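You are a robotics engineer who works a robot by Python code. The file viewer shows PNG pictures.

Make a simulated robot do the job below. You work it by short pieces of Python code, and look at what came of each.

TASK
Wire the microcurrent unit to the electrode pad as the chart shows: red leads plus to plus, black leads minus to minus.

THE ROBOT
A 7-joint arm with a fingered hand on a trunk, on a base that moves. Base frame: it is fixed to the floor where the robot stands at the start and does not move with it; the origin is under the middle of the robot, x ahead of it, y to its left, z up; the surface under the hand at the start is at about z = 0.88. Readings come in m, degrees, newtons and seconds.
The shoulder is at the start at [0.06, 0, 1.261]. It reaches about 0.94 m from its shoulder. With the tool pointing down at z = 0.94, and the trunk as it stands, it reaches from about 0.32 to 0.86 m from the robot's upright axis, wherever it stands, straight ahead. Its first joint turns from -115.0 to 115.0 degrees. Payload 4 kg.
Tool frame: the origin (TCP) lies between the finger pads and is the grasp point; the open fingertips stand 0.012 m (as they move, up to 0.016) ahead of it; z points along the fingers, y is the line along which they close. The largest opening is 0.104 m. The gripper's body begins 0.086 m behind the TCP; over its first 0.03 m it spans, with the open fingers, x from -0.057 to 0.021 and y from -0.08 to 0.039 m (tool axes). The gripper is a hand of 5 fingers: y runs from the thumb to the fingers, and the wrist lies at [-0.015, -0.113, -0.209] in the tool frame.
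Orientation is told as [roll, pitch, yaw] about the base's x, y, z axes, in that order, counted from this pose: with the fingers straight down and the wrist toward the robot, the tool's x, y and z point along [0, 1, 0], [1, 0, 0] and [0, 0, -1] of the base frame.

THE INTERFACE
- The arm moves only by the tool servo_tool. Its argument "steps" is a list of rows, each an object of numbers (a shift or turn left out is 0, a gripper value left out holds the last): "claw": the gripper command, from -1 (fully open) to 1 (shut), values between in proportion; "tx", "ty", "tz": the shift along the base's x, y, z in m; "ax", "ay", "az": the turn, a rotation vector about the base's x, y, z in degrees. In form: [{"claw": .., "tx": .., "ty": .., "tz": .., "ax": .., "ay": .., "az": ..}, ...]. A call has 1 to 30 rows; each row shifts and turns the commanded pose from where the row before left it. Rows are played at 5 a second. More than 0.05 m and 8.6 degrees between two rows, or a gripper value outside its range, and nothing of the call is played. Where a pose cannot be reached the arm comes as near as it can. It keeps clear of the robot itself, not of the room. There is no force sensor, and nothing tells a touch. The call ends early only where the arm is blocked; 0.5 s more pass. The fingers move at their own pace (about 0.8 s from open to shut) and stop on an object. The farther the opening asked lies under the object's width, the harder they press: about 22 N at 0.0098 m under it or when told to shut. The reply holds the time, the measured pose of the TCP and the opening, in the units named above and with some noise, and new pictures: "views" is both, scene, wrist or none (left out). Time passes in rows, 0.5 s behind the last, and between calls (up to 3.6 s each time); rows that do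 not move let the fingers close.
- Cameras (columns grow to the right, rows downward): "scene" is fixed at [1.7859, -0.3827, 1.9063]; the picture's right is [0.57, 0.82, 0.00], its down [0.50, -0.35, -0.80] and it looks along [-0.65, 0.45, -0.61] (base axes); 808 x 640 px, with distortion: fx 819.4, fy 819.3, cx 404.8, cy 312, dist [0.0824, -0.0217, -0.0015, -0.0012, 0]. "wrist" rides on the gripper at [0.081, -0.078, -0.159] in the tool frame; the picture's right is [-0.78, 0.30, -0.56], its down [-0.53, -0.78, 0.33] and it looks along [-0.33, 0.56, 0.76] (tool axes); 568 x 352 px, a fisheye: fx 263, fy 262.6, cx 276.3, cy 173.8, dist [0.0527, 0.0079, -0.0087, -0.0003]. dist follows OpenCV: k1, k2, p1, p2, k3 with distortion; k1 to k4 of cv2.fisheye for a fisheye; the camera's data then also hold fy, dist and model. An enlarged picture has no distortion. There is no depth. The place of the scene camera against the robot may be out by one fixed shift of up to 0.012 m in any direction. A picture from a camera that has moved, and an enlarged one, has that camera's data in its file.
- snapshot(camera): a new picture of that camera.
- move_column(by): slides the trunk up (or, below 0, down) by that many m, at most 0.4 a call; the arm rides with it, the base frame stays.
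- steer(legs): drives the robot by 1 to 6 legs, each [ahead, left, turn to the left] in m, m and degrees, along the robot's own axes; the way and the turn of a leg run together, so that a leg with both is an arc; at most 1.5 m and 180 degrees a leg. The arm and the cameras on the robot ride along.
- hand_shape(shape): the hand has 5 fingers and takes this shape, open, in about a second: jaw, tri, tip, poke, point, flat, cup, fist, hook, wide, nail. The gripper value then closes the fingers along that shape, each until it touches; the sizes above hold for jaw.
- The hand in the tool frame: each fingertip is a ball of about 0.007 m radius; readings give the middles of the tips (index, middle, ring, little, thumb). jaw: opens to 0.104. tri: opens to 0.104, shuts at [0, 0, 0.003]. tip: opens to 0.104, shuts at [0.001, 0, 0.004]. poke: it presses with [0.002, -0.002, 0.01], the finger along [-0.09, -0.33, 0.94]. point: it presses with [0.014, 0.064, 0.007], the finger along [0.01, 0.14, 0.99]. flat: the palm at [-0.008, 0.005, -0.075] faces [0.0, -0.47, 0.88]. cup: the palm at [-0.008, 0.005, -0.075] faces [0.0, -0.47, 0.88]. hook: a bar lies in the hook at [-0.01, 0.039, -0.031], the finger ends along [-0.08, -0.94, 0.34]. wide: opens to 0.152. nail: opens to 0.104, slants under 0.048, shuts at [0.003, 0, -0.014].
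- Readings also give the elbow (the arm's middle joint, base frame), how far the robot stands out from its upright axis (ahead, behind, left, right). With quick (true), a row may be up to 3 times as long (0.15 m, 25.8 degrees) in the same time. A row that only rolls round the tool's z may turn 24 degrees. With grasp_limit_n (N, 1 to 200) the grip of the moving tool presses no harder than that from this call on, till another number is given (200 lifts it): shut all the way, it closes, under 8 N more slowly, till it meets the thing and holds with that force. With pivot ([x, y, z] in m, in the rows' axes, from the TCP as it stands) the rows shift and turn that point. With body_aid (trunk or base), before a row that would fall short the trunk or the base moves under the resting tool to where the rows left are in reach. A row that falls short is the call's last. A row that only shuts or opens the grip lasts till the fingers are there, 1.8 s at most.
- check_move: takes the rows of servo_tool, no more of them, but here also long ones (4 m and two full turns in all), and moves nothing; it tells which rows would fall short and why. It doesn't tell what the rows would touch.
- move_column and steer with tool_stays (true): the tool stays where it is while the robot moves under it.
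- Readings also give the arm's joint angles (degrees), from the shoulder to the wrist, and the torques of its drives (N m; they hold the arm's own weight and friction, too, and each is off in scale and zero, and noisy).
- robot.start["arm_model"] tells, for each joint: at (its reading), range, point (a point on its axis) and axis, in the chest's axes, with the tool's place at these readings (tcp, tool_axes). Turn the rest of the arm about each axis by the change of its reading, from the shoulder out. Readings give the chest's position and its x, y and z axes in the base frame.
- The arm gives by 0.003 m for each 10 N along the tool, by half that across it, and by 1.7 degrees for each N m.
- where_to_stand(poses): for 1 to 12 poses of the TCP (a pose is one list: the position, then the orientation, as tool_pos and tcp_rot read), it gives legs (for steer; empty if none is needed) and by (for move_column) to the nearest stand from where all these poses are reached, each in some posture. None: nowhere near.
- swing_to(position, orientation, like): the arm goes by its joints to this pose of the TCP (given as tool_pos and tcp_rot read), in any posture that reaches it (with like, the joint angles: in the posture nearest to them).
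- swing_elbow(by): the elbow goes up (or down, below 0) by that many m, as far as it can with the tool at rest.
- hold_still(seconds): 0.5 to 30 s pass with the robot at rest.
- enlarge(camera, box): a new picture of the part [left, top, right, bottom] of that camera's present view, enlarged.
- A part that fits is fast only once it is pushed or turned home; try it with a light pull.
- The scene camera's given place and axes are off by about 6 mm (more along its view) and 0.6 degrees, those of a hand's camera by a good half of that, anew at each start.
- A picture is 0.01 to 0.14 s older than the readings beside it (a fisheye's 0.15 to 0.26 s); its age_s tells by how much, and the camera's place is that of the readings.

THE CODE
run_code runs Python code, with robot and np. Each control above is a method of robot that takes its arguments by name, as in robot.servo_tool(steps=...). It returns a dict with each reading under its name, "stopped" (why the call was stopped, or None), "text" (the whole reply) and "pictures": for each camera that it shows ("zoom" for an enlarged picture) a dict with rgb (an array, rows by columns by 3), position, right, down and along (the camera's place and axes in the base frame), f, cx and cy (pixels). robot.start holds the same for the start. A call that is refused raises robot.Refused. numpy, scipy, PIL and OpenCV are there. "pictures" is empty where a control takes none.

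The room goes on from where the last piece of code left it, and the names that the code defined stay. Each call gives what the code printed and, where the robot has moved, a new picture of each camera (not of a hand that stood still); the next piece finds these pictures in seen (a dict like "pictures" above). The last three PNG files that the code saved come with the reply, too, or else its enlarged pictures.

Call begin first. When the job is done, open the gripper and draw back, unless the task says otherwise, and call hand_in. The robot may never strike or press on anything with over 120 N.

Request:
begin()

```text
The code runs in /workdir/runs/start0.
time: 0.0
tool_pos: [0.4412, -0.1667, 1.2398]
tcp_rot: [0.0, 0.0, 0.1]
opening: 0.1034
shape: jaw
fingertips: [[0.0054, 0.0576, 0.0031], [-0.0116, 0.059, 0.004], [-0.0281, 0.0591, -0.0003], [-0.043, 0.0571, -0.0194], [-0.0002, -0.0593, 0.0028]]
joint angles: [32.9, 2.0, -1.7, 115.5, 35.5, 36.1, -58.8]
joint torques: [-0.32, -8.89, 0.06, -5.67, 0.5, -0.63, 0.02]
elbow: [0.0686, -0.009, 1.6126]
trunk travel left (down, up): [-0.841, 0.149]
robot x, y, heading: [-0.0008, 0.0012, 0.0]
stands out: [0.516, 0.276, 0.276, 0.276]
chest position: [0.0002, 0.0007, 1.2612]
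chest axes: [[1.0, 0.0, -0.0007], [0.0, 1.0, -0.0002], [0.0007, 0.0002, 1.0]]
at 0 s; pictures: scene, wrist
```

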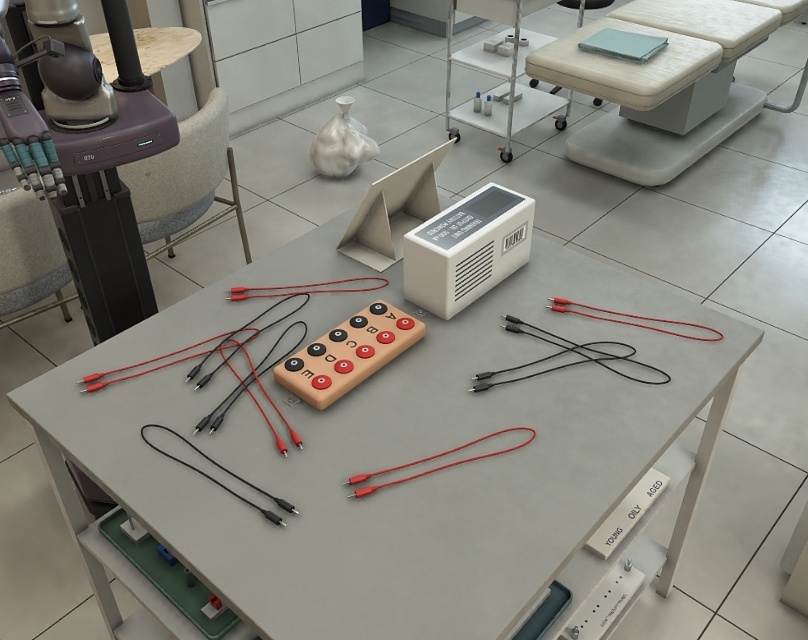

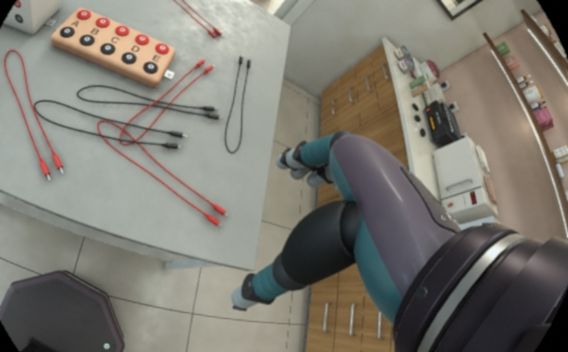

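```python
print(robot.start.keys())
for k,v in robot.start.items():
    if k not in('pictures','text'): print(k, v)
for k,p in robot.start['pictures'].items():
    print(k,{a:b for a,b in p.items() if a!='rgb'})
r=robot.enlarge(camera='scene',box=[320,130,560,330])
r=robot.enlarge(camera='scene',box=[250,280,450,430])
r=robot.enlarge(camera='scene',box=[60,260,400,540])
```

```text
dict_keys(['stopped', 'text', 'time', 'tool_pos', 'tcp_rot', 'opening', 'shape', 'fingertips', 'joint angles', 'joint torques', 'elbow', 'trunk travel left (down, up)', 'robot x, y, heading', 'stands out', 'chest position', 'chest axes', 'pictures', 'arm_model'])
stopped None
time 0.0
tool_pos [0.4412, -0.1667, 1.2398]
tcp_rot [0.0, 0.0, 0.1]
opening 0.1034
shape jaw
fingertips [[0.0054, 0.0576, 0.0031], [-0.0116, 0.059, 0.004], [-0.0281, 0.0591, -0.0003], [-0.043, 0.0571, -0.0194], [-0.0002, -0.0593, 0.0028]]
joint angles [32.9, 2.0, -1.7, 115.5, 35.5, 36.1, -58.8]
joint torques [-0.32, -8.89, 0.06, -5.67, 0.5, -0.63, 0.02]
elbow [0.0686, -0.009, 1.6126]
trunk travel left (down, up) [-0.841, 0.149]
robot x, y, heading [-0.0008, 0.0012, 0.0]
stands out [0.516, 0.276, 0.276, 0.276]
chest position [0.0002, 0.0007, 1.2612]
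chest axes [[1.0, 0.0, -0.0007], [0.0, 1.0, -0.0002], [0.0007, 0.0002, 1.0]]
arm_model {'at': [32.88, 2.02, -1.71, 115.47, 35.54, 36.1, -58.79], 'range': [[-112.0, 112.0], [-18.0, 155.0], [-147.0, 147.0], [2.0, 152.0], [-164.0, 164.0], [-115.0, 115.0], [-172.0, 172.0]], 'point': [[0.0592, -0.0003, -0.0998], [0.0591, -0.0003, 0.0002], [0.0622, -0.0023, 0.1051], [0.0692, -0.007, 0.3499], [0.151, -0.0635, 0.2983], [0.3249, -0.1834, 0.1885], [0.367, -0.1834, 0.1326]], 'axis': [[0.0007, 0.0002, -1.0], [0.5429, 0.8398, 0.0006], [0.0289, -0.0193, 0.9994], [0.5677, 0.8232, -0.0005], [0.7303, -0.5039, -0.4612], [0.6828, 0.5179, 0.5153], [0.6024, 0.0001, -0.7982]], 'slides': [False, False, False, False, False, False, False], 'tcp': [0.4385, -0.1684, -0.0206], 'tool_axes': [[0.0001, 1.0, 0.0002], [1.0, -0.0001, 0.0007], [0.0007, 0.0002, -1.0]]}
scene {'position': array([ 1.7859, -0.3827,  1.9063]), 'right': array([0.5705, 0.8213, 0.    ]), 'down': array([ 0.498 , -0.346 , -0.7952]), 'along': array([-0.653 ,  0.4537, -0.6064]), 'f': 819.4, 'cx': 404.8, 'cy': 312.0, 'fy': 819.3, 'dist': array([ 0.0824, -0.0217, -0.0015, -0.0012,  0.    ]), 'model': 'radial', 'age_s': 0.017}
wrist {'position': array([ 0.3613, -0.0863,  1.3989]), 'right': array([ 0.2952, -0.7765,  0.5568]), 'down': array([-0.7772, -0.534 , -0.3328]), 'along': array([ 0.5557, -0.3345, -0.7611]), 'f': 263.0, 'cx': 276.3, 'cy': 173.8, 'fy': 262.6, 'dist': array([ 0.0527,  0.0079, -0.0087, -0.0003]), 'model': 'fisheye', 'age_s': 0.198}
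at 0 s; pictures: 002_zoom.png, 003_zoom.png, 004_zoom.png
```

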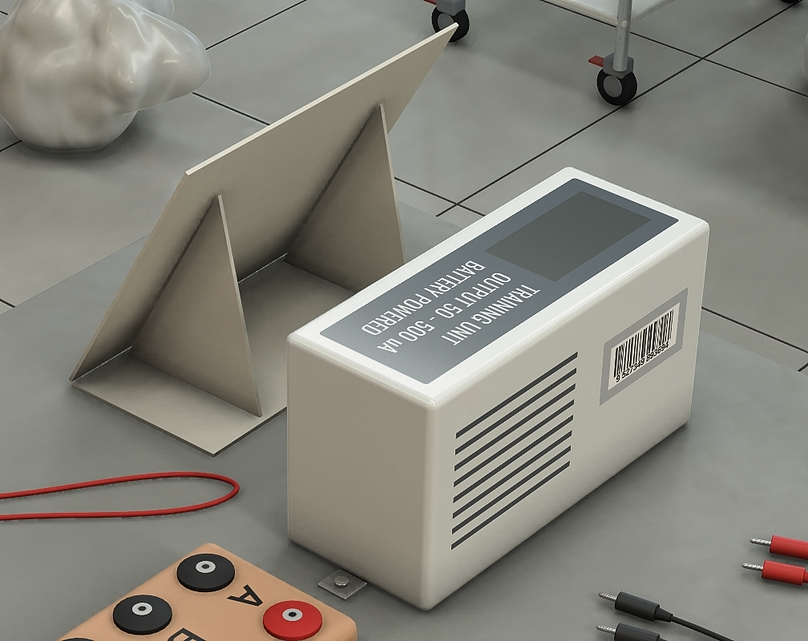

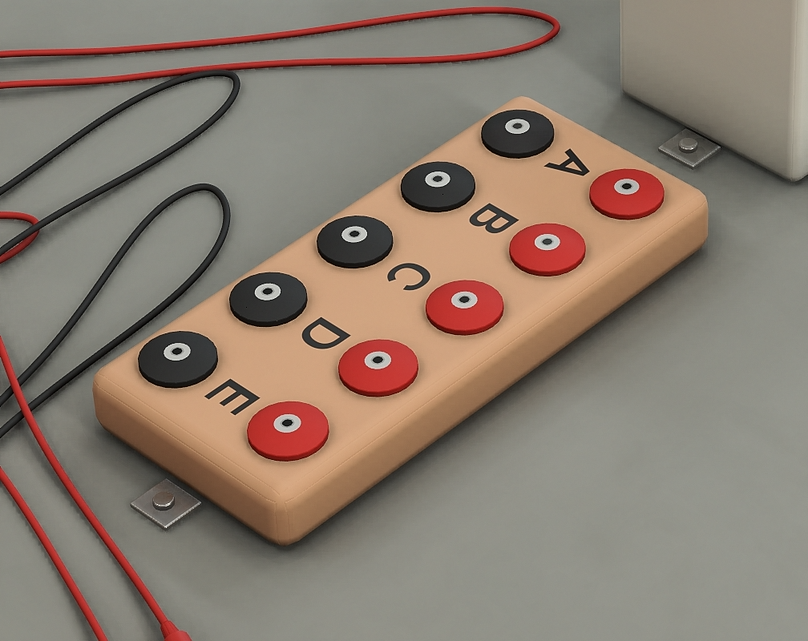

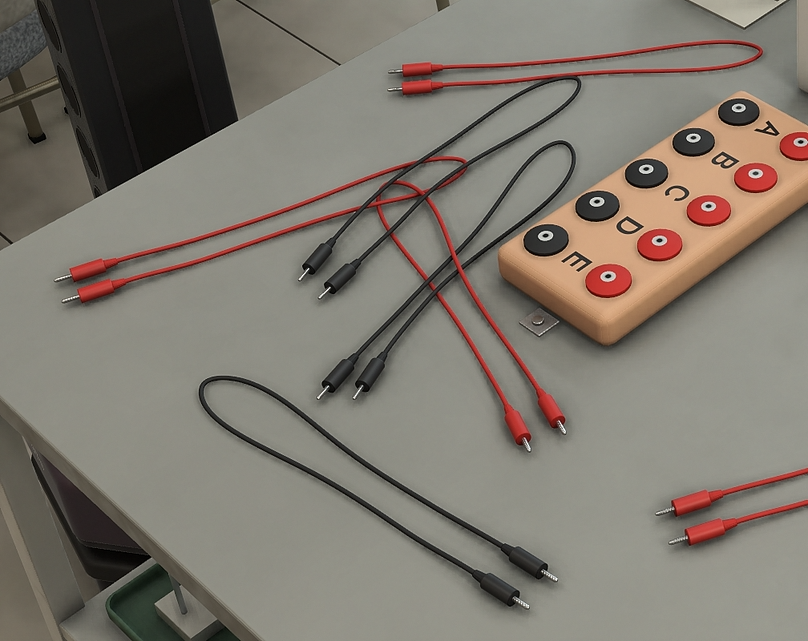

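```python
import cv2, pickle
from scipy.spatial.transform import Rotation as Rot
from PIL import Image
np.set_printoptions(precision=4,suppress=True,linewidth=150)
def ray(p,u,v):
    K=np.array([[p['f'],0,p['cx']],[0,p.get('fy',p['f']),p['cy']],[0,0,1.]])
    pt=np.array([[[u,v]]],float)
    m=p.get('model')
    if m=='fisheye': n=cv2.fisheye.undistortPoints(pt,K,np.array(p['dist'],float))[0,0]
    elif m=='radial': n=cv2.undistortPoints(pt,K,np.array(p['dist'],float))[0,0]
    else: n=[(u-p['cx'])/p['f'],(v-p['cy'])/p.get('fy',p['f'])]
    d=n[0]*np.array(p['right'])+n[1]*np.array(p['down'])+np.array(p['along'])
    return np.array(p['position'],float),d/np.linalg.norm(d)
def onz(p,u,v,z=0.88):
    o,d=ray(p,u,v); return o+d*(z-o[2])/d[2]
def proj(p,X):
    X=np.atleast_2d(np.array(X,float))-p['position']
    C=np.stack([X@p['right'],X@p['down'],X@p['along']],1)
    K=np.array([[p['f'],0,p['cx']],[0,p.get('fy',p['f']),p['cy']],[0,0,1.]])
    m=p.get('model')
    if m=='fisheye':
        r=np.hypot(C[:,0],C[:,1]);th=np.arctan2(r,C[:,2]);k=p['dist']
        td=th*(1+k[0]*th**2+k[1]*th**4+k[2]*th**6+k[3]*th**8)
        uv=np.stack([p['f']*td*C[:,0]/r+p['cx'],p['fy']*td*C[:,1]/r+p['cy']],1)
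    elif m=='radial':
        uv=cv2.projectPoints(C,np.zeros(3),np.zeros(3),K,np.array(p['dist'],float))[0][:,0]
    else: uv=np.stack([p['f']*C[:,0]/C[:,2]+p['cx'],K[1,1]*C[:,1]/C[:,2]+p['cy']],1)
    return uv
def tri(rays):
    A=np.zeros((3,3));b=np.zeros(3)
    for o,d in rays:
        M=np.eye(3)-np.outer(d,d);A+=M;b+=M@o
    X=np.linalg.solve(A,b)
    return X,[np.linalg.norm(np.cross(X-o,d)) for o,d in rays]
R0=np.array([[0,1,0],[1,0,0],[0,0,-1.]]).T
def rpy2R(r): return Rot.from_euler('xyz',r,degrees=True).as_matrix()@R0
def R2rpy(R): return Rot.from_matrix(R@R0.T).as_euler('xyz',degrees=True)
S=robot.start['pictures']['scene']
for n,(u,v) in dict(tabNL=(8,395),tabFR=(763,333),padE=(322,410),padA=(425,335),unitcorner=(447,320),unitc2=(404,299),unitc3=(530,263),chart1=(338,249),chart2=(381,272),
  r1a=(237,290),r1b=(237,298),r2a=(92,377),r2b=(96,386),b1a=(193,373),b1b=(204,380),b2a=(203,423),b2b=(217,422),r3a=(281,444),r3b=(296,438),b3a=(285,507),b3b=(272,517),r4a=(358,479),r4b=(364,491),
  r5a=(560,301),r5b=(560,309),b4a=(512,319),b4b=(512,328),b5a=(484,375),b5b=(481,387)).items():
    print(n,onz(S,u,v))
print(r['pictures']['zoom'].keys())
```

```text
tabNL [ 0.4774 -0.3391  0.88  ]
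tabFR [1.1406 0.9261 0.88  ]
padE [0.8332 0.0995 0.88  ]
padA [0.7658 0.3751 0.88  ]
unitcorner [0.7519 0.4405 0.88  ]
unitc2 [0.6426 0.4096 0.88  ]
unitc3 [0.6922 0.7182 0.88  ]
chart1 [0.3977 0.3953 0.88  ]
chart2 [0.5313 0.4251 0.88  ]
r1a [0.4133 0.1355 0.88  ]
r1b [0.4396 0.1229 0.88  ]
r2a [ 0.5141 -0.2032  0.88  ]
r2b [ 0.5426 -0.2053  0.88  ]
b1a [ 0.6095 -0.0477  0.88  ]
b1b [ 0.6394 -0.0391  0.88  ]
b2a [ 0.7425 -0.0861  0.88  ]
b2b [ 0.7541 -0.0653  0.88  ]
r3a [0.8648 0.0012 0.88  ]
r3b [0.867  0.0287 0.88  ]
b3a [ 0.9878 -0.0566  0.88  ]
b3b [ 0.9934 -0.0821  0.88  ]
r4a [1.0052 0.0672 0.88  ]
r4b [1.0318 0.0618 0.88  ]
r5a [0.8353 0.6741 0.88  ]
r5b [0.8558 0.6549 0.88  ]
b4a [0.8249 0.5514 0.88  ]
b4b [0.8474 0.532  0.88  ]
b5a [0.9255 0.396  0.88  ]
b5b [0.9481 0.3704 0.88  ]
dict_keys(['position', 'right', 'down', 'along', 'f', 'cx', 'cy', 'age_s', 'rgb'])
at 0 s; pictures: none, as the robot has not moved
```

```python
st=dict(robot.start)
def upd(r):
    global st
    for k,v in r.items():
        if k!='pictures': st[k]=v
    if r.get('stopped'): print('STOPPED:',r['stopped'])
    return r
def pose(): return np.array(st['tool_pos'],float),rpy2R(st['tcp_rot'])
def rows_to(p1,R1,p0=None,R0_=None,step=0.04,astep=7.5,claw=None):
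    if p0 is None: p0,R0_=pose()
    if R1 is None: R1=R0_
    dp=np.array(p1)-p0; rv=Rot.from_matrix(R1@R0_.T).as_rotvec(degrees=True)
    n=int(max(1,np.ceil(np.linalg.norm(dp)/step),np.ceil(np.linalg.norm(rv)/astep)))
    row=dict(tx=dp[0]/n,ty=dp[1]/n,tz=dp[2]/n,ax=rv[0]/n,ay=rv[1]/n,az=rv[2]/n)
    row={k:float(v) for k,v in row.items()}
    if claw is not None: row['claw']=float(claw)
    return [dict(row) for _ in range(n)]
def play(rows,**kw):
    r=None
    for i in range(0,len(rows),30):
        r=upd(robot.servo_tool(steps=rows[i:i+30],**kw))
        if r.get('stopped'): break
    return r
def show(): print('t',st['time'],'pos',st['tool_pos'],'rot',st['tcp_rot'],'open',st['opening'],'q',st['joint angles'])
def goto(p,R=None,step=0.04,astep=7.5,claw=None,**kw):
    r=play(rows_to(p,R,step=step,astep=astep,claw=claw),**kw); show(); return r
print(robot.check_move(steps=rows_to([0.30,0.40,1.24],rpy2R([0,0,50])))['text'])
r=goto([0.42,0.15,1.24],rpy2R([0,0,30]),views='wrist')
W1=r['pictures']['wrist']
r=goto([0.30,0.40,1.20],rpy2R([0,0,55]))
print(r['text'])
```

```text
every row is in reach
fingertips at the last pose, as now bent (base frame): [[0.331, 0.447, 1.237], [0.345, 0.437, 1.236], [0.358, 0.426, 1.24], [0.368, 0.415, 1.259], [0.26, 0.354, 1.238]]
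t 2.9 pos [0.4189, 0.1488, 1.241] rot [0.3, 0.0, 29.8] open 0.1037 q [10.7, -5.8, 25.3, 122.3, 24.2, 28.9, -32.2]
t 5.1 pos [0.2997, 0.4025, 1.2006] rot [-0.4, 0.0, 55.0] open 0.1037 q [-19.0, 13.5, 44.1, 113.9, -34.2, 22.2, 32.1]
time: 5.1
tool_pos: [0.2997, 0.4025, 1.2006]
tcp_rot: [-0.4, 0.0, 55.0]
opening: 0.1037
shape: jaw
fingertips: [[0.0054, 0.0576, 0.0031], [-0.0116, 0.059, 0.004], [-0.0281, 0.0591, -0.0003], [-0.043, 0.0571, -0.0194], [-0.0002, -0.0593, 0.0028]]
joint angles: [-19.0, 13.5, 44.1, 113.9, -34.2, 22.2, 32.1]
joint torques: [-0.52, -9.41, 1.1, -5.35, -0.31, -1.12, 0.03]
elbow: [0.1375, 0.026, 1.6019]
joints allow a turn about the tool's z of: [180.0, -200.0]
trunk travel left (down, up): [-0.841, 0.149]
robot x, y, heading: [-0.0008, 0.0012, 0.0]
stands out: [0.378, 0.276, 0.464, 0.276]
chest position: [0.0008, 0.0016, 1.2623]
chest axes: [[1.0, 0.0, -0.0006], [0.0, 1.0, -0.0015], [0.0006, 0.0015, 1.0]]
at 5 s; pictures: scene, wrist
```

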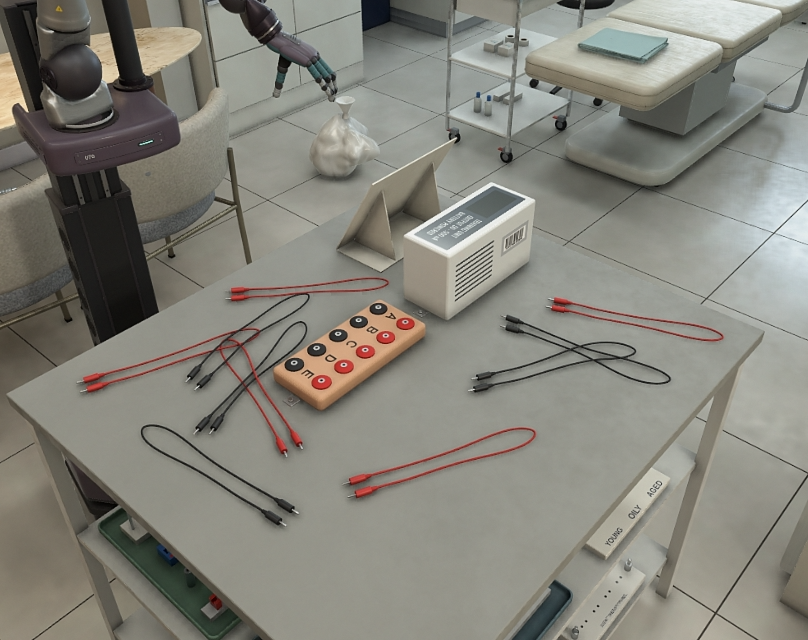

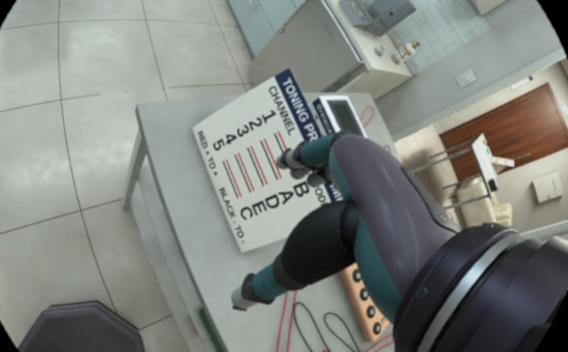

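```python
r=goto([0.33,0.27,1.17],rpy2R([0,0,35]),views='wrist')
W2=r['pictures']['wrist']
z=robot.enlarge(camera='wrist',box=[60,0,340,220])
Image.fromarray(W1['rgb']).resize((1136,704),Image.LANCZOS).save('w1.png')
Image.fromarray(z['pictures']['zoom']['rgb']).save('z.png')
```

```text
t 6.3 pos [0.3299, 0.2699, 1.1693] rot [0.3, -0.1, 35.1] open 0.1037 q [-10.3, 1.0, 35.7, 131.0, -30.8, 13.4, 38.7]
at 6 s; pictures: scene, wrist, w1.png, z.png
```

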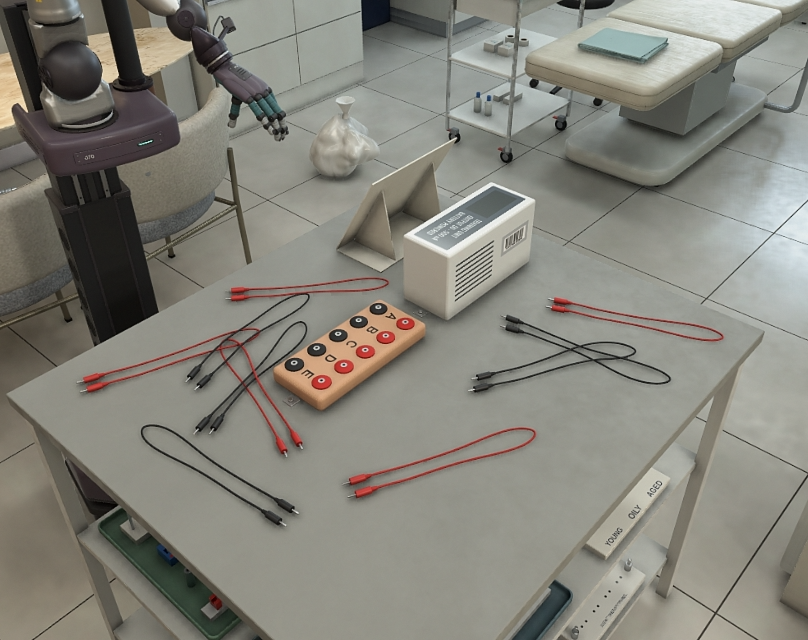

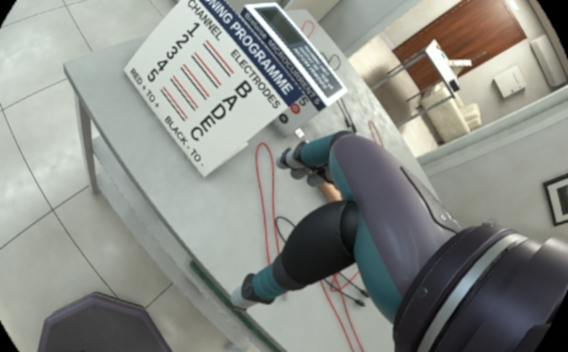

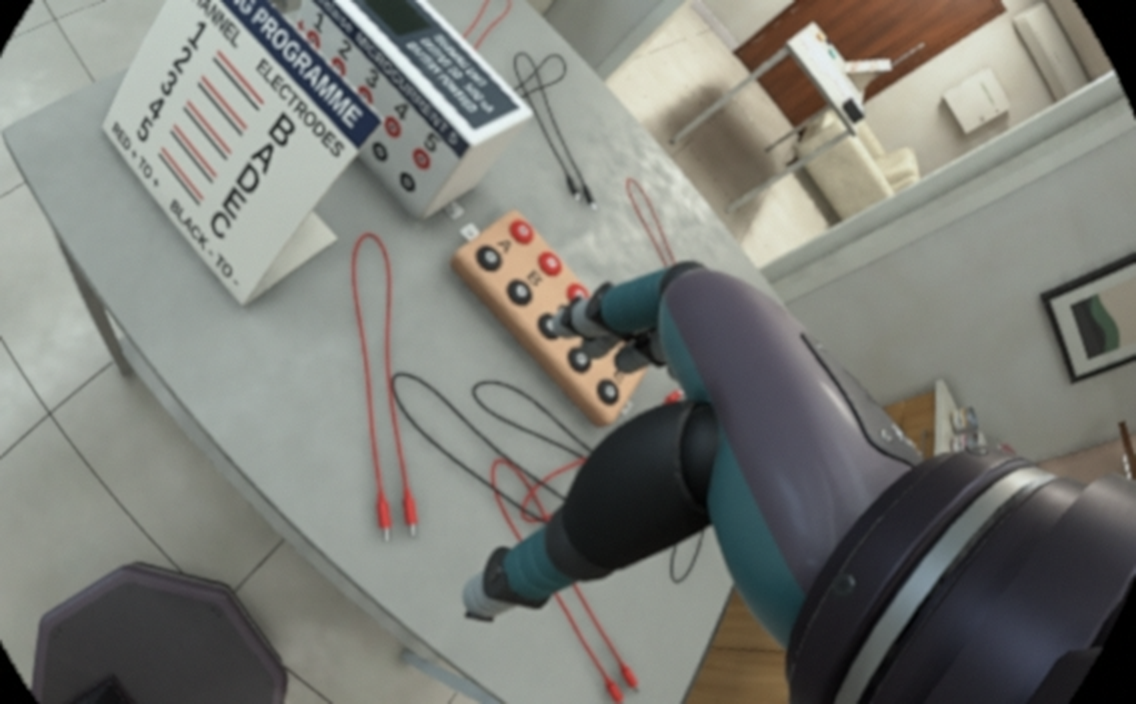

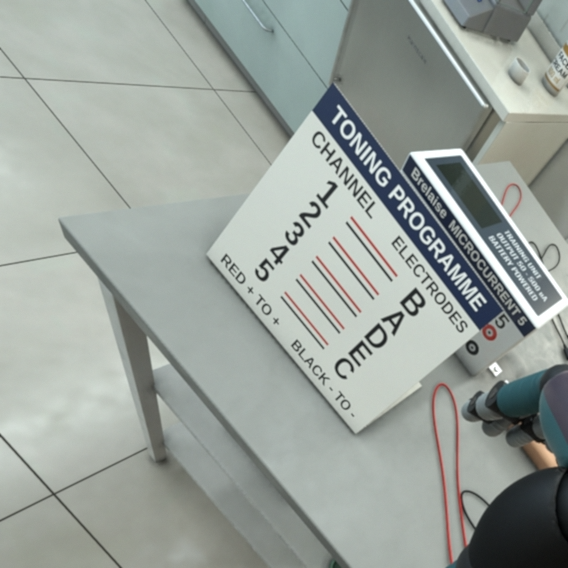

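```python
r=goto([0.42,0.27,1.22],rpy2R([0,0,35]))
r=goto([0.55,0.33,1.17],rpy2R([0,0,45]),views='wrist')
W3=r['pictures']['wrist']
z=robot.enlarge(camera='wrist',box=[100,0,340,200])
Z3=z['pictures']['zoom']
print({a:b for a,b in Z3.items() if a!='rgb'}, Z3['rgb'].shape)
```

```text
t 7.6 pos [0.4211, 0.2677, 1.2204] rot [-0.2, 0.0, 34.8] open 0.1037 q [-2.5, 6.8, 34.3, 115.2, -11.2, 22.4, 9.3]
t 9.0 pos [0.5495, 0.3295, 1.1697] rot [0.0, 0.2, 45.1] open 0.1037 q [-6.1, 34.9, 33.1, 89.9, -20.2, 24.4, -1.1]
{'position': array([0.4367, 0.3317, 1.33  ]), 'right': array([ 0.7596, -0.3352,  0.5573]), 'down': array([-0.1697, -0.9294, -0.3278]), 'along': array([ 0.6278,  0.1545, -0.7629]), 'f': 479.9, 'cx': 432.7, 'cy': 469.8, 'age_s': 0.212} (568, 568, 3)
at 9 s; pictures: scene, wrist, 014_zoom.png
```

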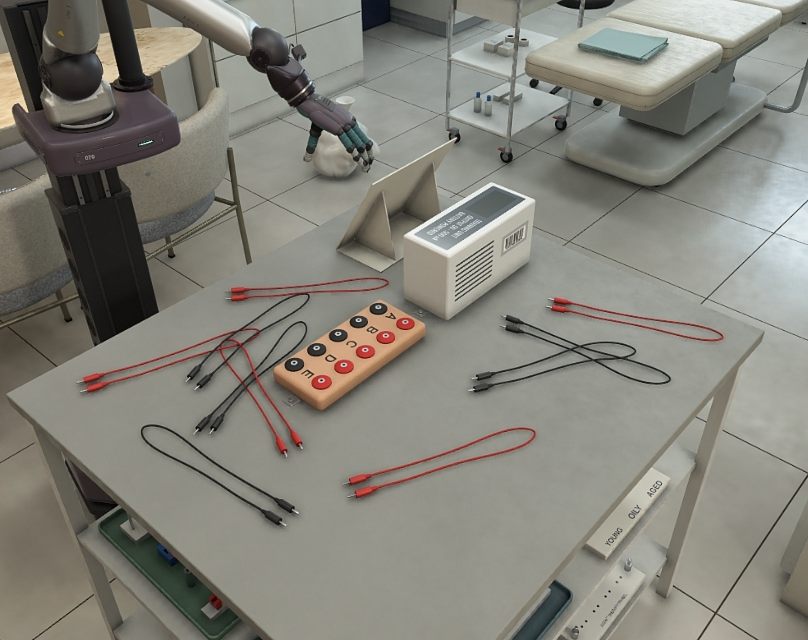

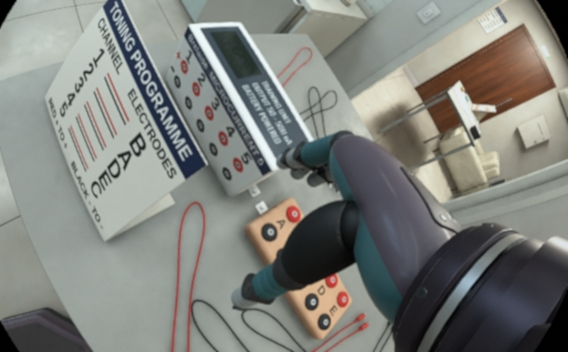

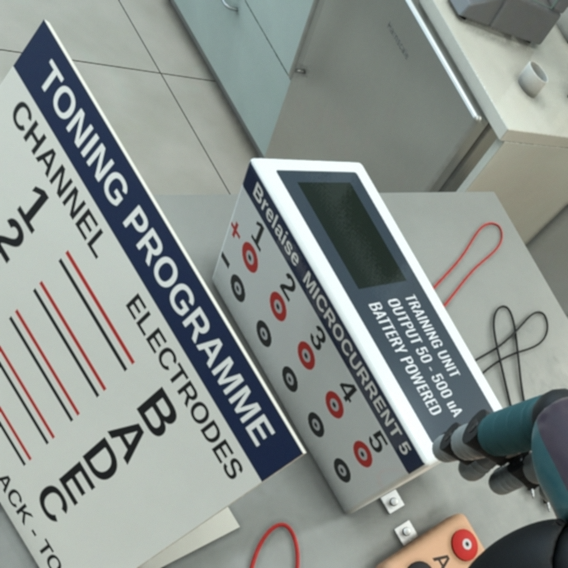

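```python
import datetime
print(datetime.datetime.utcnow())
def zoom(cam,box,name=None):
    z=robot.enlarge(camera=cam,box=[int(b) for b in box])['pictures']['zoom']
    if name: Image.fromarray(z['rgb']).save(name)
    return z
def zoomat(cam,P,X,half,name=None):
    u,v=proj(P,X)[0]
    H,W=P['rgb'].shape[:2]
    hx=half; hy=half
    u=min(max(u,hx),W-hx); v=min(max(v,hy),H-hy)
    return zoom(cam,[round(u-hx),round(v-hy),round(u+hx),round(v+hy)],name)
for sh in ['tip','nail','tri','jaw']:
    r=upd(robot.hand_shape(shape=sh)); print(sh,'open',r['opening'],r['fingertips'])
    for c in [0.3,0.7,1.0]:
        r=upd(robot.servo_tool(steps=[{'claw':c},{}])); print('   ',c,r['opening'],r['fingertips'])
    r=upd(robot.servo_tool(steps=[{'claw':-1},{}]))
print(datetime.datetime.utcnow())
```

```text
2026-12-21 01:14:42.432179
tip open 0.1032 [[0.0004, 0.0586, 0.003], [-0.0089, -0.0033, -0.0452], [-0.0253, -0.0079, -0.0518], [-0.0367, -0.009, -0.0576], [-0.0002, -0.0593, 0.0028]]
    0.3 0.0376 [[0.0001, 0.0251, 0.0032], [-0.0098, -0.0036, -0.0463], [-0.0255, -0.0072, -0.0551], [-0.0366, -0.0081, -0.0614], [0.0003, -0.026, 0.0031]]
    0.7 0.0145 [[0.0012, 0.0138, 0.0038], [-0.0092, -0.005, -0.0478], [-0.0247, -0.0064, -0.0573], [-0.0358, -0.0079, -0.063], [-0.001, -0.0135, 0.0036]]
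    1.0 0.0 [[0.0023, 0.0029, 0.0048], [-0.0098, -0.0035, -0.0511], [-0.0248, -0.0066, -0.06], [-0.0357, -0.0069, -0.066], [-0.0014, -0.0041, 0.0024]]
nail open 0.0975 [[0.0004, 0.0575, 0.0027], [-0.0093, -0.0037, -0.047], [-0.0255, -0.0067, -0.0564], [-0.0374, -0.0076, -0.0616], [0.0003, -0.059, 0.0021]]
    0.3 0.0352 [[0.002, 0.0255, -0.0131], [-0.008, -0.0043, -0.0468], [-0.0255, -0.0067, -0.0564], [-0.0363, -0.0084, -0.061], [0.0016, -0.0253, -0.0152]]
    0.7 0.0159 [[0.0037, 0.0147, -0.0138], [-0.0087, -0.0043, -0.0465], [-0.0253, -0.0076, -0.0556], [-0.0355, -0.0083, -0.0612], [0.0033, -0.0151, -0.0149]]
    1.0 0.0001 [[0.0051, 0.0029, -0.0138], [-0.0079, -0.0042, -0.0486], [-0.0251, -0.0072, -0.0584], [-0.0358, -0.008, -0.0637], [0.0027, -0.0073, -0.0149]]
tri open 0.0943 [[0.0073, 0.0551, 0.0032], [-0.0095, 0.0514, 0.0042], [-0.0244, -0.0067, -0.0562], [-0.0364, -0.0082, -0.0615], [-0.0005, -0.0601, 0.0014]]
    0.3 0.0352 [[0.0081, 0.0254, 0.0036], [-0.0095, 0.0247, 0.004], [-0.0241, -0.0075, -0.0563], [-0.0364, -0.0084, -0.0613], [0.0002, -0.0254, 0.0035]]
    0.7 0.0141 [[0.0088, 0.0155, 0.0047], [-0.0082, 0.0144, 0.0046], [-0.0241, -0.0075, -0.0563], [-0.0354, -0.0082, -0.062], [-0.0003, -0.0156, 0.0027]]
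    1.0 0.0002 [[0.0082, -0.0012, 0.0027], [-0.0095, 0.0041, 0.004], [-0.0254, -0.007, -0.061], [-0.0357, -0.0074, -0.0671], [-0.0011, 0.0002, 0.0005]]
jaw open 0.1039 [[0.0063, 0.0586, 0.003], [-0.0113, 0.0595, 0.0034], [-0.0278, 0.0524, 0.0024], [-0.0429, 0.0453, -0.0136], [-0.0003, -0.0589, 0.0016]]
    0.3 0.0361 [[0.0064, 0.0252, 0.004], [-0.0111, 0.0264, 0.0037], [-0.0281, 0.0257, 0.0006], [-0.043, 0.0282, -0.0121], [-0.0003, -0.0252, 0.0028]]
    0.7 0.0164 [[0.0064, 0.0149, 0.0034], [-0.0109, 0.0142, 0.0045], [-0.028, 0.0153, 0.0012], [-0.0427, 0.0176, -0.012], [-0.0005, -0.0162, 0.0032]]
    1.0 0.0001 [[0.0052, 0.0044, 0.0048], [-0.0099, 0.0018, 0.0033], [-0.0277, 0.0042, 0.0006], [-0.0426, 0.0062, -0.0124], [-0.0016, -0.001, 0.0011]]
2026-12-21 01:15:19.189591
at 55 s; pictures: scene, wrist
```

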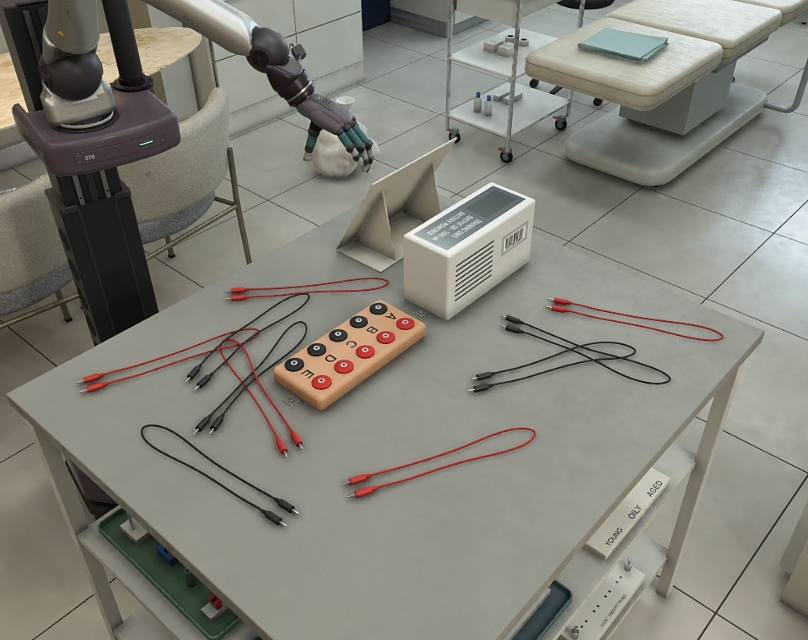

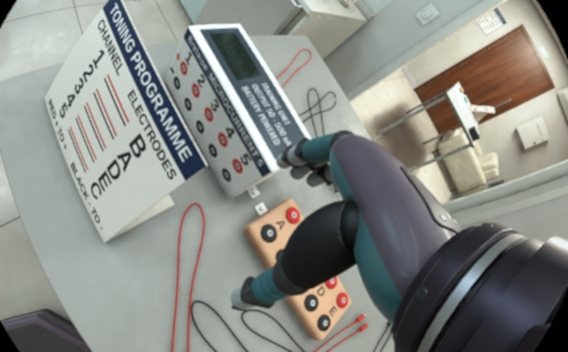

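```python
def ortho(pics,x0,x1,y0,y1,res,z=0.883):
    xs=np.arange(x1,x0,-res); ys=np.arange(y1,y0,-res)   # up = +x, left = +y
    X,Y=np.meshgrid(xs,ys,indexing='ij')
    P=np.stack([X.ravel(),Y.ravel(),np.full(X.size,z)],1)
    out=np.zeros((len(xs),len(ys),3),np.uint8)
    for p in pics:
        uv=proj(p,P).astype(np.float32).reshape(len(xs),len(ys),2)
        H,W=p['rgb'].shape[:2]
        front=((P-p['position'])@p['along']).reshape(len(xs),len(ys))>0
        ok=(uv[...,0]>=1)&(uv[...,0]<W-2)&(uv[...,1]>=1)&(uv[...,1]<H-2)&front
        im=cv2.remap(p['rgb'],uv[...,0],uv[...,1],cv2.INTER_LINEAR)
        out[ok]=im[ok]
    return out
def grid(im,x1,y1,res,step=0.1):
    im=im.copy();H,W=im.shape[:2]
    for x in np.arange(np.floor(x1/step)*step,x1-H*res,-step):
        v=int(round((x1-x)/res)); cv2.line(im,(0,v),(W,v),(0,120,255),1); cv2.putText(im,'x%.2f'%x,(2,v-2),0,0.4,(0,0,255),1)
    for y in np.arange(np.floor(y1/step)*step,y1-W*res,-step):
        u=int(round((y1-y)/res)); cv2.line(im,(u,0),(u,H),(0,120,255),1); cv2.putText(im,'y%.2f'%y,(u+2,12),0,0.4,(0,0,255),1)
    return im
def mosaic():
    pics=[]
    for v in (180,360):
        for u in (0,190,380,560):
            pics.append(zoom('scene',[u,v,u+248,v+196]))
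    return pics
M0=mosaic()
im=ortho([seen['scene']]+M0,0.2,1.35,-0.4,1.0,0.001)
Image.fromarray(grid(im,1.35,1.0,0.001)).save('map.png')
```

```text
at 57 s; pictures: map.png
```

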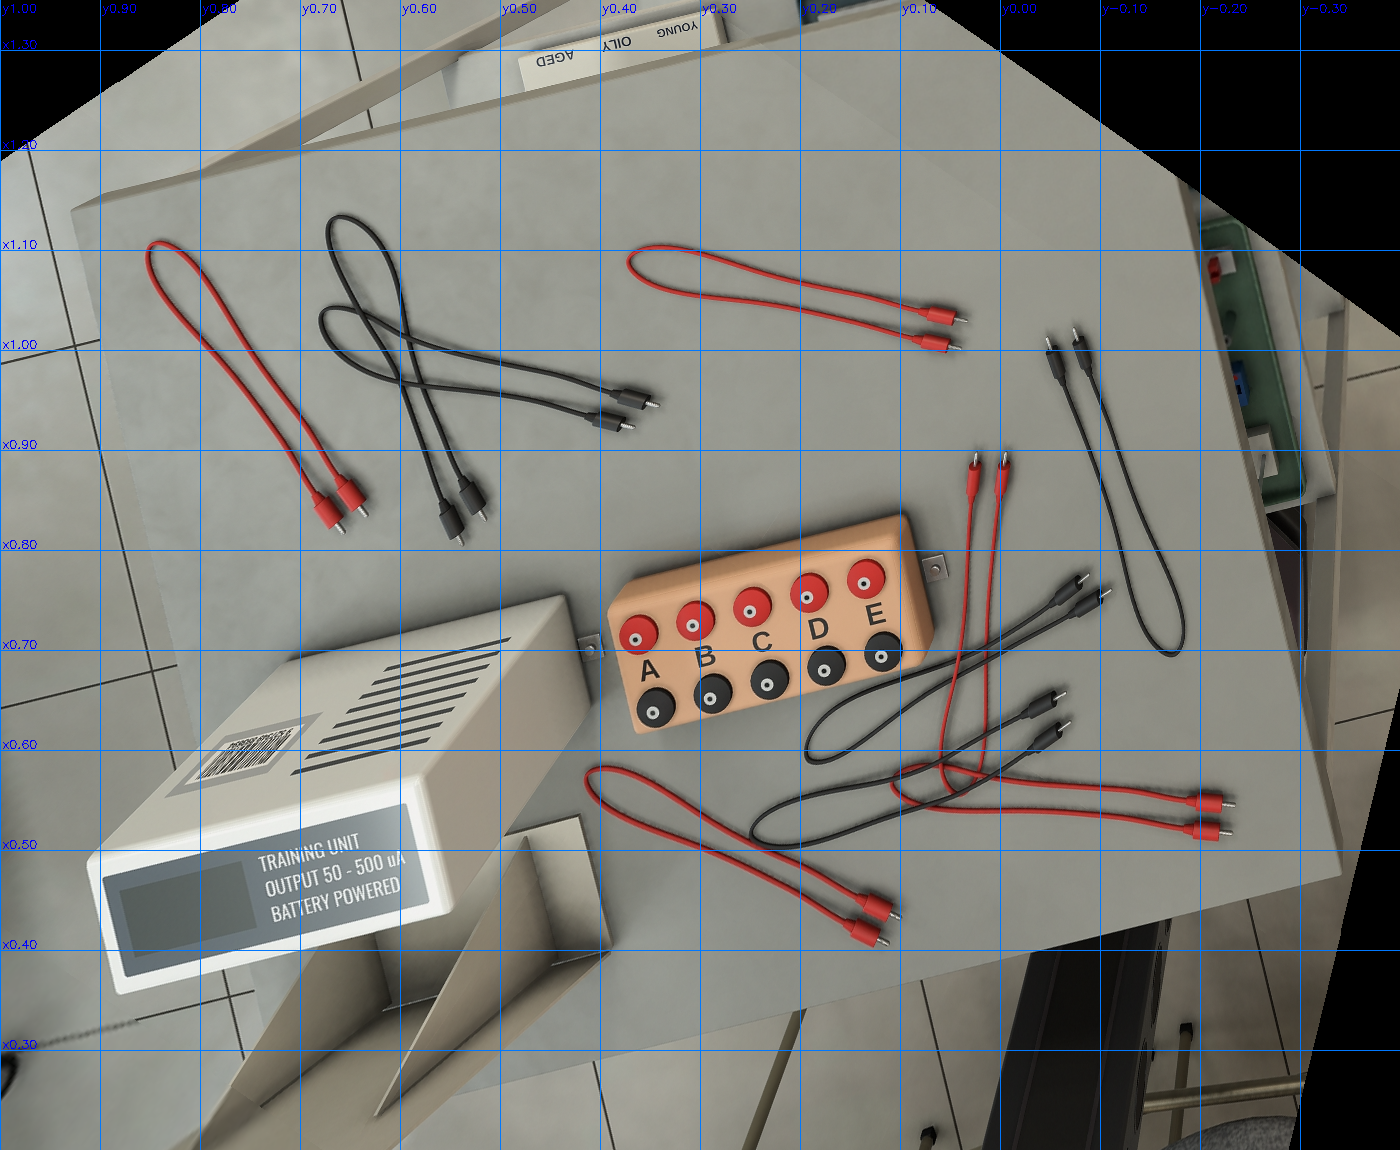

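```python
S=seen['scene']
z1=zoom('scene',[275,335,375,415],'a.png')
z2=zoom('scene',[335,455,415,519],'b.png')
z3=zoom('scene',[245,485,315,540],'c.png')
for z in (z1,z2,z3): print(z['f'],z['cx'],z['cy'],z['rgb'].shape)
```

```text
6573.5 1042.5 -184.7 (641, 808, 3)
8267.7 703.1 -1439.7 (641, 808, 3)
9510.4 1842.1 -1992.7 (641, 808, 3)
at 60 s; pictures: a.png, b.png, c.png
```

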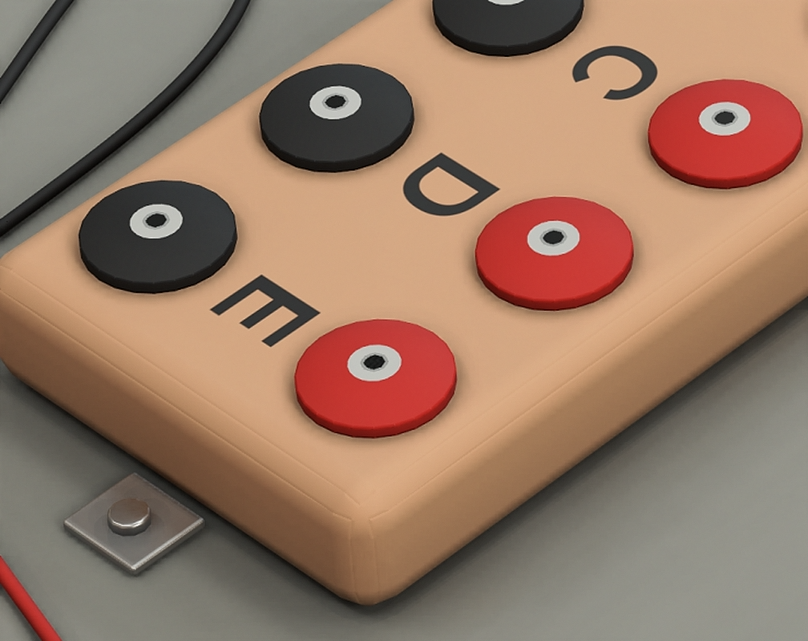

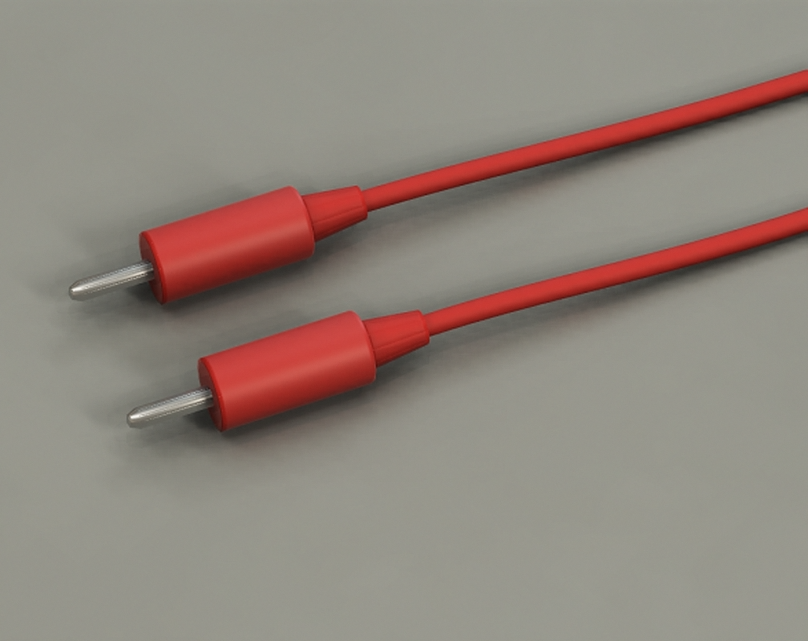

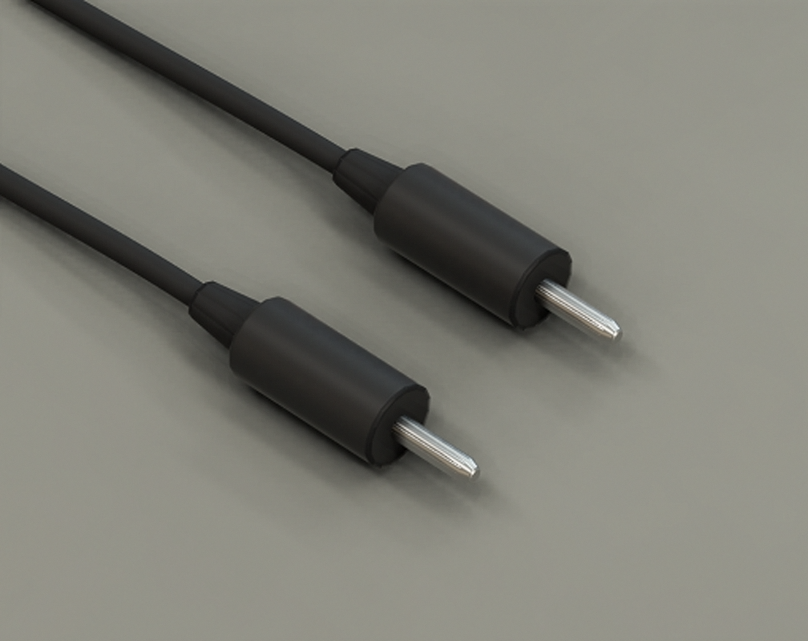

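```python
r=upd(robot.hand_shape(shape='tip'))
r=upd(robot.servo_tool(steps=[{'claw':0.4},{}]))
def still(n=4):
    P=[];Q=[];J=[]
    for i in range(n):
        r=upd(robot.hold_still(seconds=0.5)); P.append(r['tool_pos']);Q.append(r['tcp_rot']);J.append(r['joint angles'])
    return np.array(P),np.array(Q),np.array(J)
r=goto([0.60,0.15,1.15],rpy2R([0,0,10]))
P,Q,J=still(8); print(P,Q,J)
for i in range(4):
    s=robot.snapshot(camera='wrist'); p=s['pictures']['wrist']; print(p['position'],p['along'],p['right'])
print(s['text'])
z=zoom('wrist',[130,40,330,240],'a.png')
print({a:b for a,b in z.items() if a!='rgb'})
```

```text
t 66.1 pos [0.6005, 0.1495, 1.1471] rot [0.0, 0.0, 10.0] open 0.0321 q [-9.4, 28.6, 6.9, 98.9, -21.1, 16.6, 22.7]
[[0.6004 0.1491 1.1473]
 [0.6004 0.1491 1.1473]
 [0.6004 0.1491 1.1473]
 [0.6004 0.1491 1.1473]
 [0.6004 0.1491 1.1473]
 [0.6004 0.1491 1.1473]
 [0.6004 0.1491 1.1473]
 [0.6004 0.1491 1.1473]] [[-0.1  0.  10. ]
 [-0.1  0.  10. ]
 [-0.1  0.  10. ]
 [-0.1  0.  10. ]
 [-0.1  0.  10. ]
 [-0.1  0.  10. ]
 [-0.1  0.  10. ]
 [-0.1  0.  10. ]] [[ -9.5  28.6   6.8  98.9 -21.2  16.6  22.8]
 [ -9.5  28.6   6.8  98.9 -21.2  16.6  22.8]
 [ -9.5  28.6   6.8  98.9 -21.2  16.6  22.7]
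 [ -9.5  28.6   6.8  98.9 -21.2  16.6  22.7]
 [ -9.5  28.6   6.8  98.9 -21.2  16.6  22.7]
 [ -9.5  28.6   6.8  98.9 -21.2  16.6  22.7]
 [ -9.5  28.6   6.8  98.9 -21.2  16.6  22.7]
 [ -9.5  28.6   6.8  98.9 -21.2  16.6  22.7]]
[0.5115 0.2149 1.305 ] [ 0.6068 -0.2329 -0.7599] [ 0.4254 -0.7125  0.558 ]
[0.5115 0.2149 1.305 ] [ 0.6068 -0.2329 -0.7599] [ 0.4254 -0.7125  0.558 ]
[0.5115 0.2149 1.305 ] [ 0.6068 -0.2329 -0.7599] [ 0.4254 -0.7125  0.558 ]
[0.5115 0.2149 1.305 ] [ 0.6068 -0.2329 -0.7599] [ 0.4254 -0.7125  0.558 ]
taken
{'position': array([0.5115, 0.2149, 1.305 ]), 'right': array([ 0.4254, -0.7125,  0.558 ]), 'down': array([-0.6715, -0.6619, -0.3333]), 'along': array([ 0.6068, -0.2329, -0.7599]), 'f': 638.4, 'cx': 424.4, 'cy': 388.0, 'age_s': 0.187}
at 70 s; pictures: scene, wrist, a.png
```

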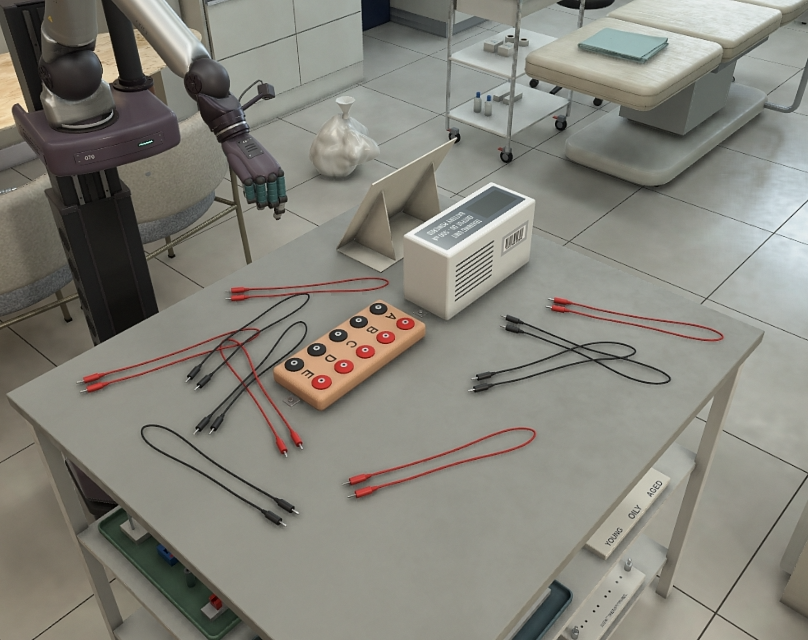

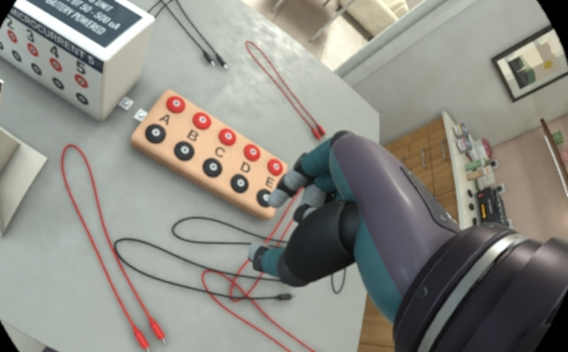

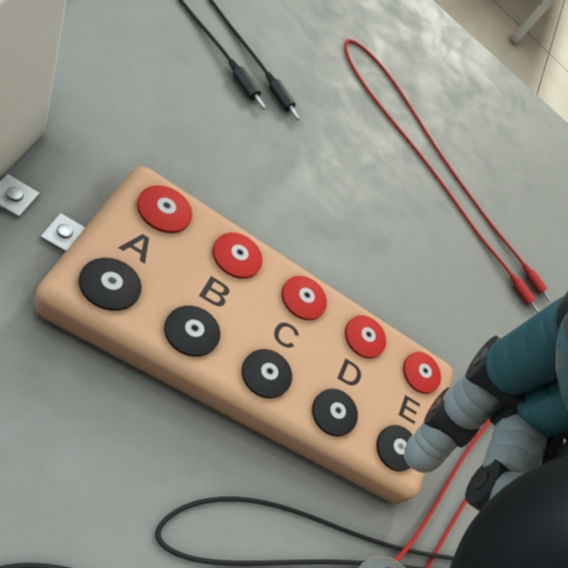

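```python
TH=np.radians(13.5); U=np.array([np.cos(TH),np.sin(TH),0]); V=np.array([-np.sin(TH),np.cos(TH),0]); Zz=np.array([0,0,1.])
def uv2(u,v,z): return u*U+v*V+z*Zz
def touv(X): X=np.array(X); return np.stack([X@U,X@V,X[...,2]],-1)
def settle(t=0.5): return upd(robot.hold_still(seconds=t))
def snap(cam): return robot.snapshot(camera=cam)['pictures'][cam]
def zbox(cam,P,Xs,margin=12,name=None,minh=20):
    uv=proj(P,Xs); H,W=P['rgb'].shape[:2]
    c=(uv.min(0)+uv.max(0))/2; h=max((uv.max(0)-uv.min(0)).max()/2+margin,minh)
    b=[max(0,c[0]-h),max(0,c[1]-h),min(W,c[0]+h),min(H,c[1]+h)]
    if b[2]-b[0]<8 or b[3]-b[1]<8: return None
    z=zoom(cam,np.round(b),name); z['tp']=np.array(st['tool_pos']); z['tr']=np.array(st['tcp_rot']); z['cam']=cam
    return z
# first guess of pad sockets
padpx={'Ek':(156,220),'Er':(374,362),'Dk':(335,101),'Dr':(553,237),'Cr':(724,118)}
wpx={'Dk':(338,410),'Dr':(368,334),'Cr':(307,295),'Er':(424,370)}
for k in wpx: print(k,tri([ray(z1,*padpx[k]),ray(z,*wpx[k])]))
upx={'5r':(362,454),'5k':(342,469),'1r':(250,257),'1k':(237,287)}
wp={'5r':(81,80),'5k':(83,99)}
for k in wp: 
    X,e=tri([ray(Z3,*upx[k]),ray(seen['wrist'],*wp[k])]); print(k,X,touv(X),e)
```

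```text
Dk (array([0.7395, 0.1461, 0.9382]), [np.float64(0.0002364275512214545), np.float64(0.00023642755122161712)])
Dr (array([0.8072, 0.1622, 0.9368]), [np.float64(0.001183479491241839), np.float64(0.001183479491241839)])
Cr (array([0.7951, 0.2144, 0.9378]), [np.float64(0.002150559707460753), np.float64(0.0021505597074608094)])
Er (array([0.8193, 0.1099, 0.9356]), [np.float64(0.0001992683090239235), np.float64(0.00019926830902388976)])
5r [0.6699 0.4365 0.957 ] [0.7533 0.2681 0.957 ] [np.float64(3.2776957428519786e-05), np.float64(3.27769574283795e-05)]
5k [0.6752 0.4396 0.9006] [0.7591 0.2699 0.9006] [np.float64(0.001237131743333106), np.float64(0.001237131743333188)]
at 70 s; pictures: none, as the robot has not moved
```

```python
def padpt(col,row,z=0.925):
    i='ABCDE'.index(col)
    return uv2(0.752+(0.07 if row=='r' else 0),0.19-0.055*i,z)
def unitpt(ch,row): return uv2(0.73,0.28+0.055*(5-ch),0.97 if row=='r' else 0.92)
PADS=[c+r for c in 'ABCDE' for r in 'rk']; UNS=[str(c)+r for c in range(1,6) for r in 'rk']
G={k:padpt(k[0],k[1]) for k in PADS}; G.update({k:unitpt(int(k[0]),k[1]) for k in UNS})
CAL=[]
def calview(p,rpy,unit=True,pad=True):
    rows=rows_to(p,rpy2R(rpy)); t=robot.check_move(steps=rows[:30])['text']
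    if not t.startswith('every'): print('skip',p,rpy,t[:200]); return
    play(rows); settle(1.0); w=snap('wrist'); show()
    if pad: CAL.append(('pad',zbox('wrist',w,[G[k] for k in PADS],margin=22)))
    if unit: CAL.append(('unit',zbox('wrist',w,[G[k] for k in UNS],margin=22)))
calview([0.60,0.15,1.147],[0,0,10])
calview([0.68,0.10,1.06],[0,0,10])
calview([0.72,0.02,1.06],[0,0,50])
calview([0.70,0.05,1.10],[-15,0,75])
calview([0.58,0.10,1.04],[0,-25,20])
calview([0.66,0.12,1.10],[0,0,-25],unit=False)
def sheet(ims,name,n=4,s=380):
    rows=int(np.ceil(len(ims)/n)); out=np.zeros((rows*s,n*s,3),np.uint8)
    for i,im in enumerate(ims):
        h,w=im.shape[:2]; k=s/max(h,w); im=cv2.resize(im,(int(w*k),int(h*k)),interpolation=cv2.INTER_AREA)
        out[(i//n)*s:(i//n)*s+im.shape[0],(i%n)*s:(i%n)*s+im.shape[1]]=im
        cv2.putText(out,str(i),((i%n)*s+4,(i//n)*s+16),0,0.6,(255,255,0),2)
    Image.fromarray(out).save(name)
sheet([c[1]['rgb'] for c in CAL if c[1] is not None],'s.png')
```

```text
t 71.8 pos [0.601, 0.1511, 1.1472] rot [-0.1, 0.0, 10.0] open 0.0321 q [-9.7, 28.5, 6.7, 99.0, -21.3, 16.6, 23.0]
t 74.2 pos [0.6803, 0.0981, 1.0611] rot [0.3, -0.1, 10.2] open 0.0321 q [0.2, 46.4, 10.6, 86.1, -21.7, 11.5, 14.5]
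t 77.6 pos [0.72, 0.0206, 1.0592] rot [0.3, -0.2, 49.7] open 0.0321 q [32.8, 70.8, 56.8, 62.0, -28.1, 43.1, -47.2]
t 80.0 pos [0.6991, 0.0509, 1.1005] rot [-15.3, 0.2, 75.0] open 0.0321 q [36.6, 67.9, 65.0, 70.6, -32.4, 43.9, -69.5]
t 83.2 pos [0.5781, 0.0999, 1.0396] rot [-0.1, -24.9, 20.2] open 0.0321 q [31.5, 53.2, 40.1, 119.6, -6.7, -38.9, -33.7]
t 86.2 pos [0.6599, 0.1216, 1.0982] rot [-0.2, 0.0, -25.0] open 0.0321 q [-2.7, 44.1, 22.5, 85.1, 113.1, -42.3, -91.5]
at 86 s; pictures: scene, wrist, s.png
```

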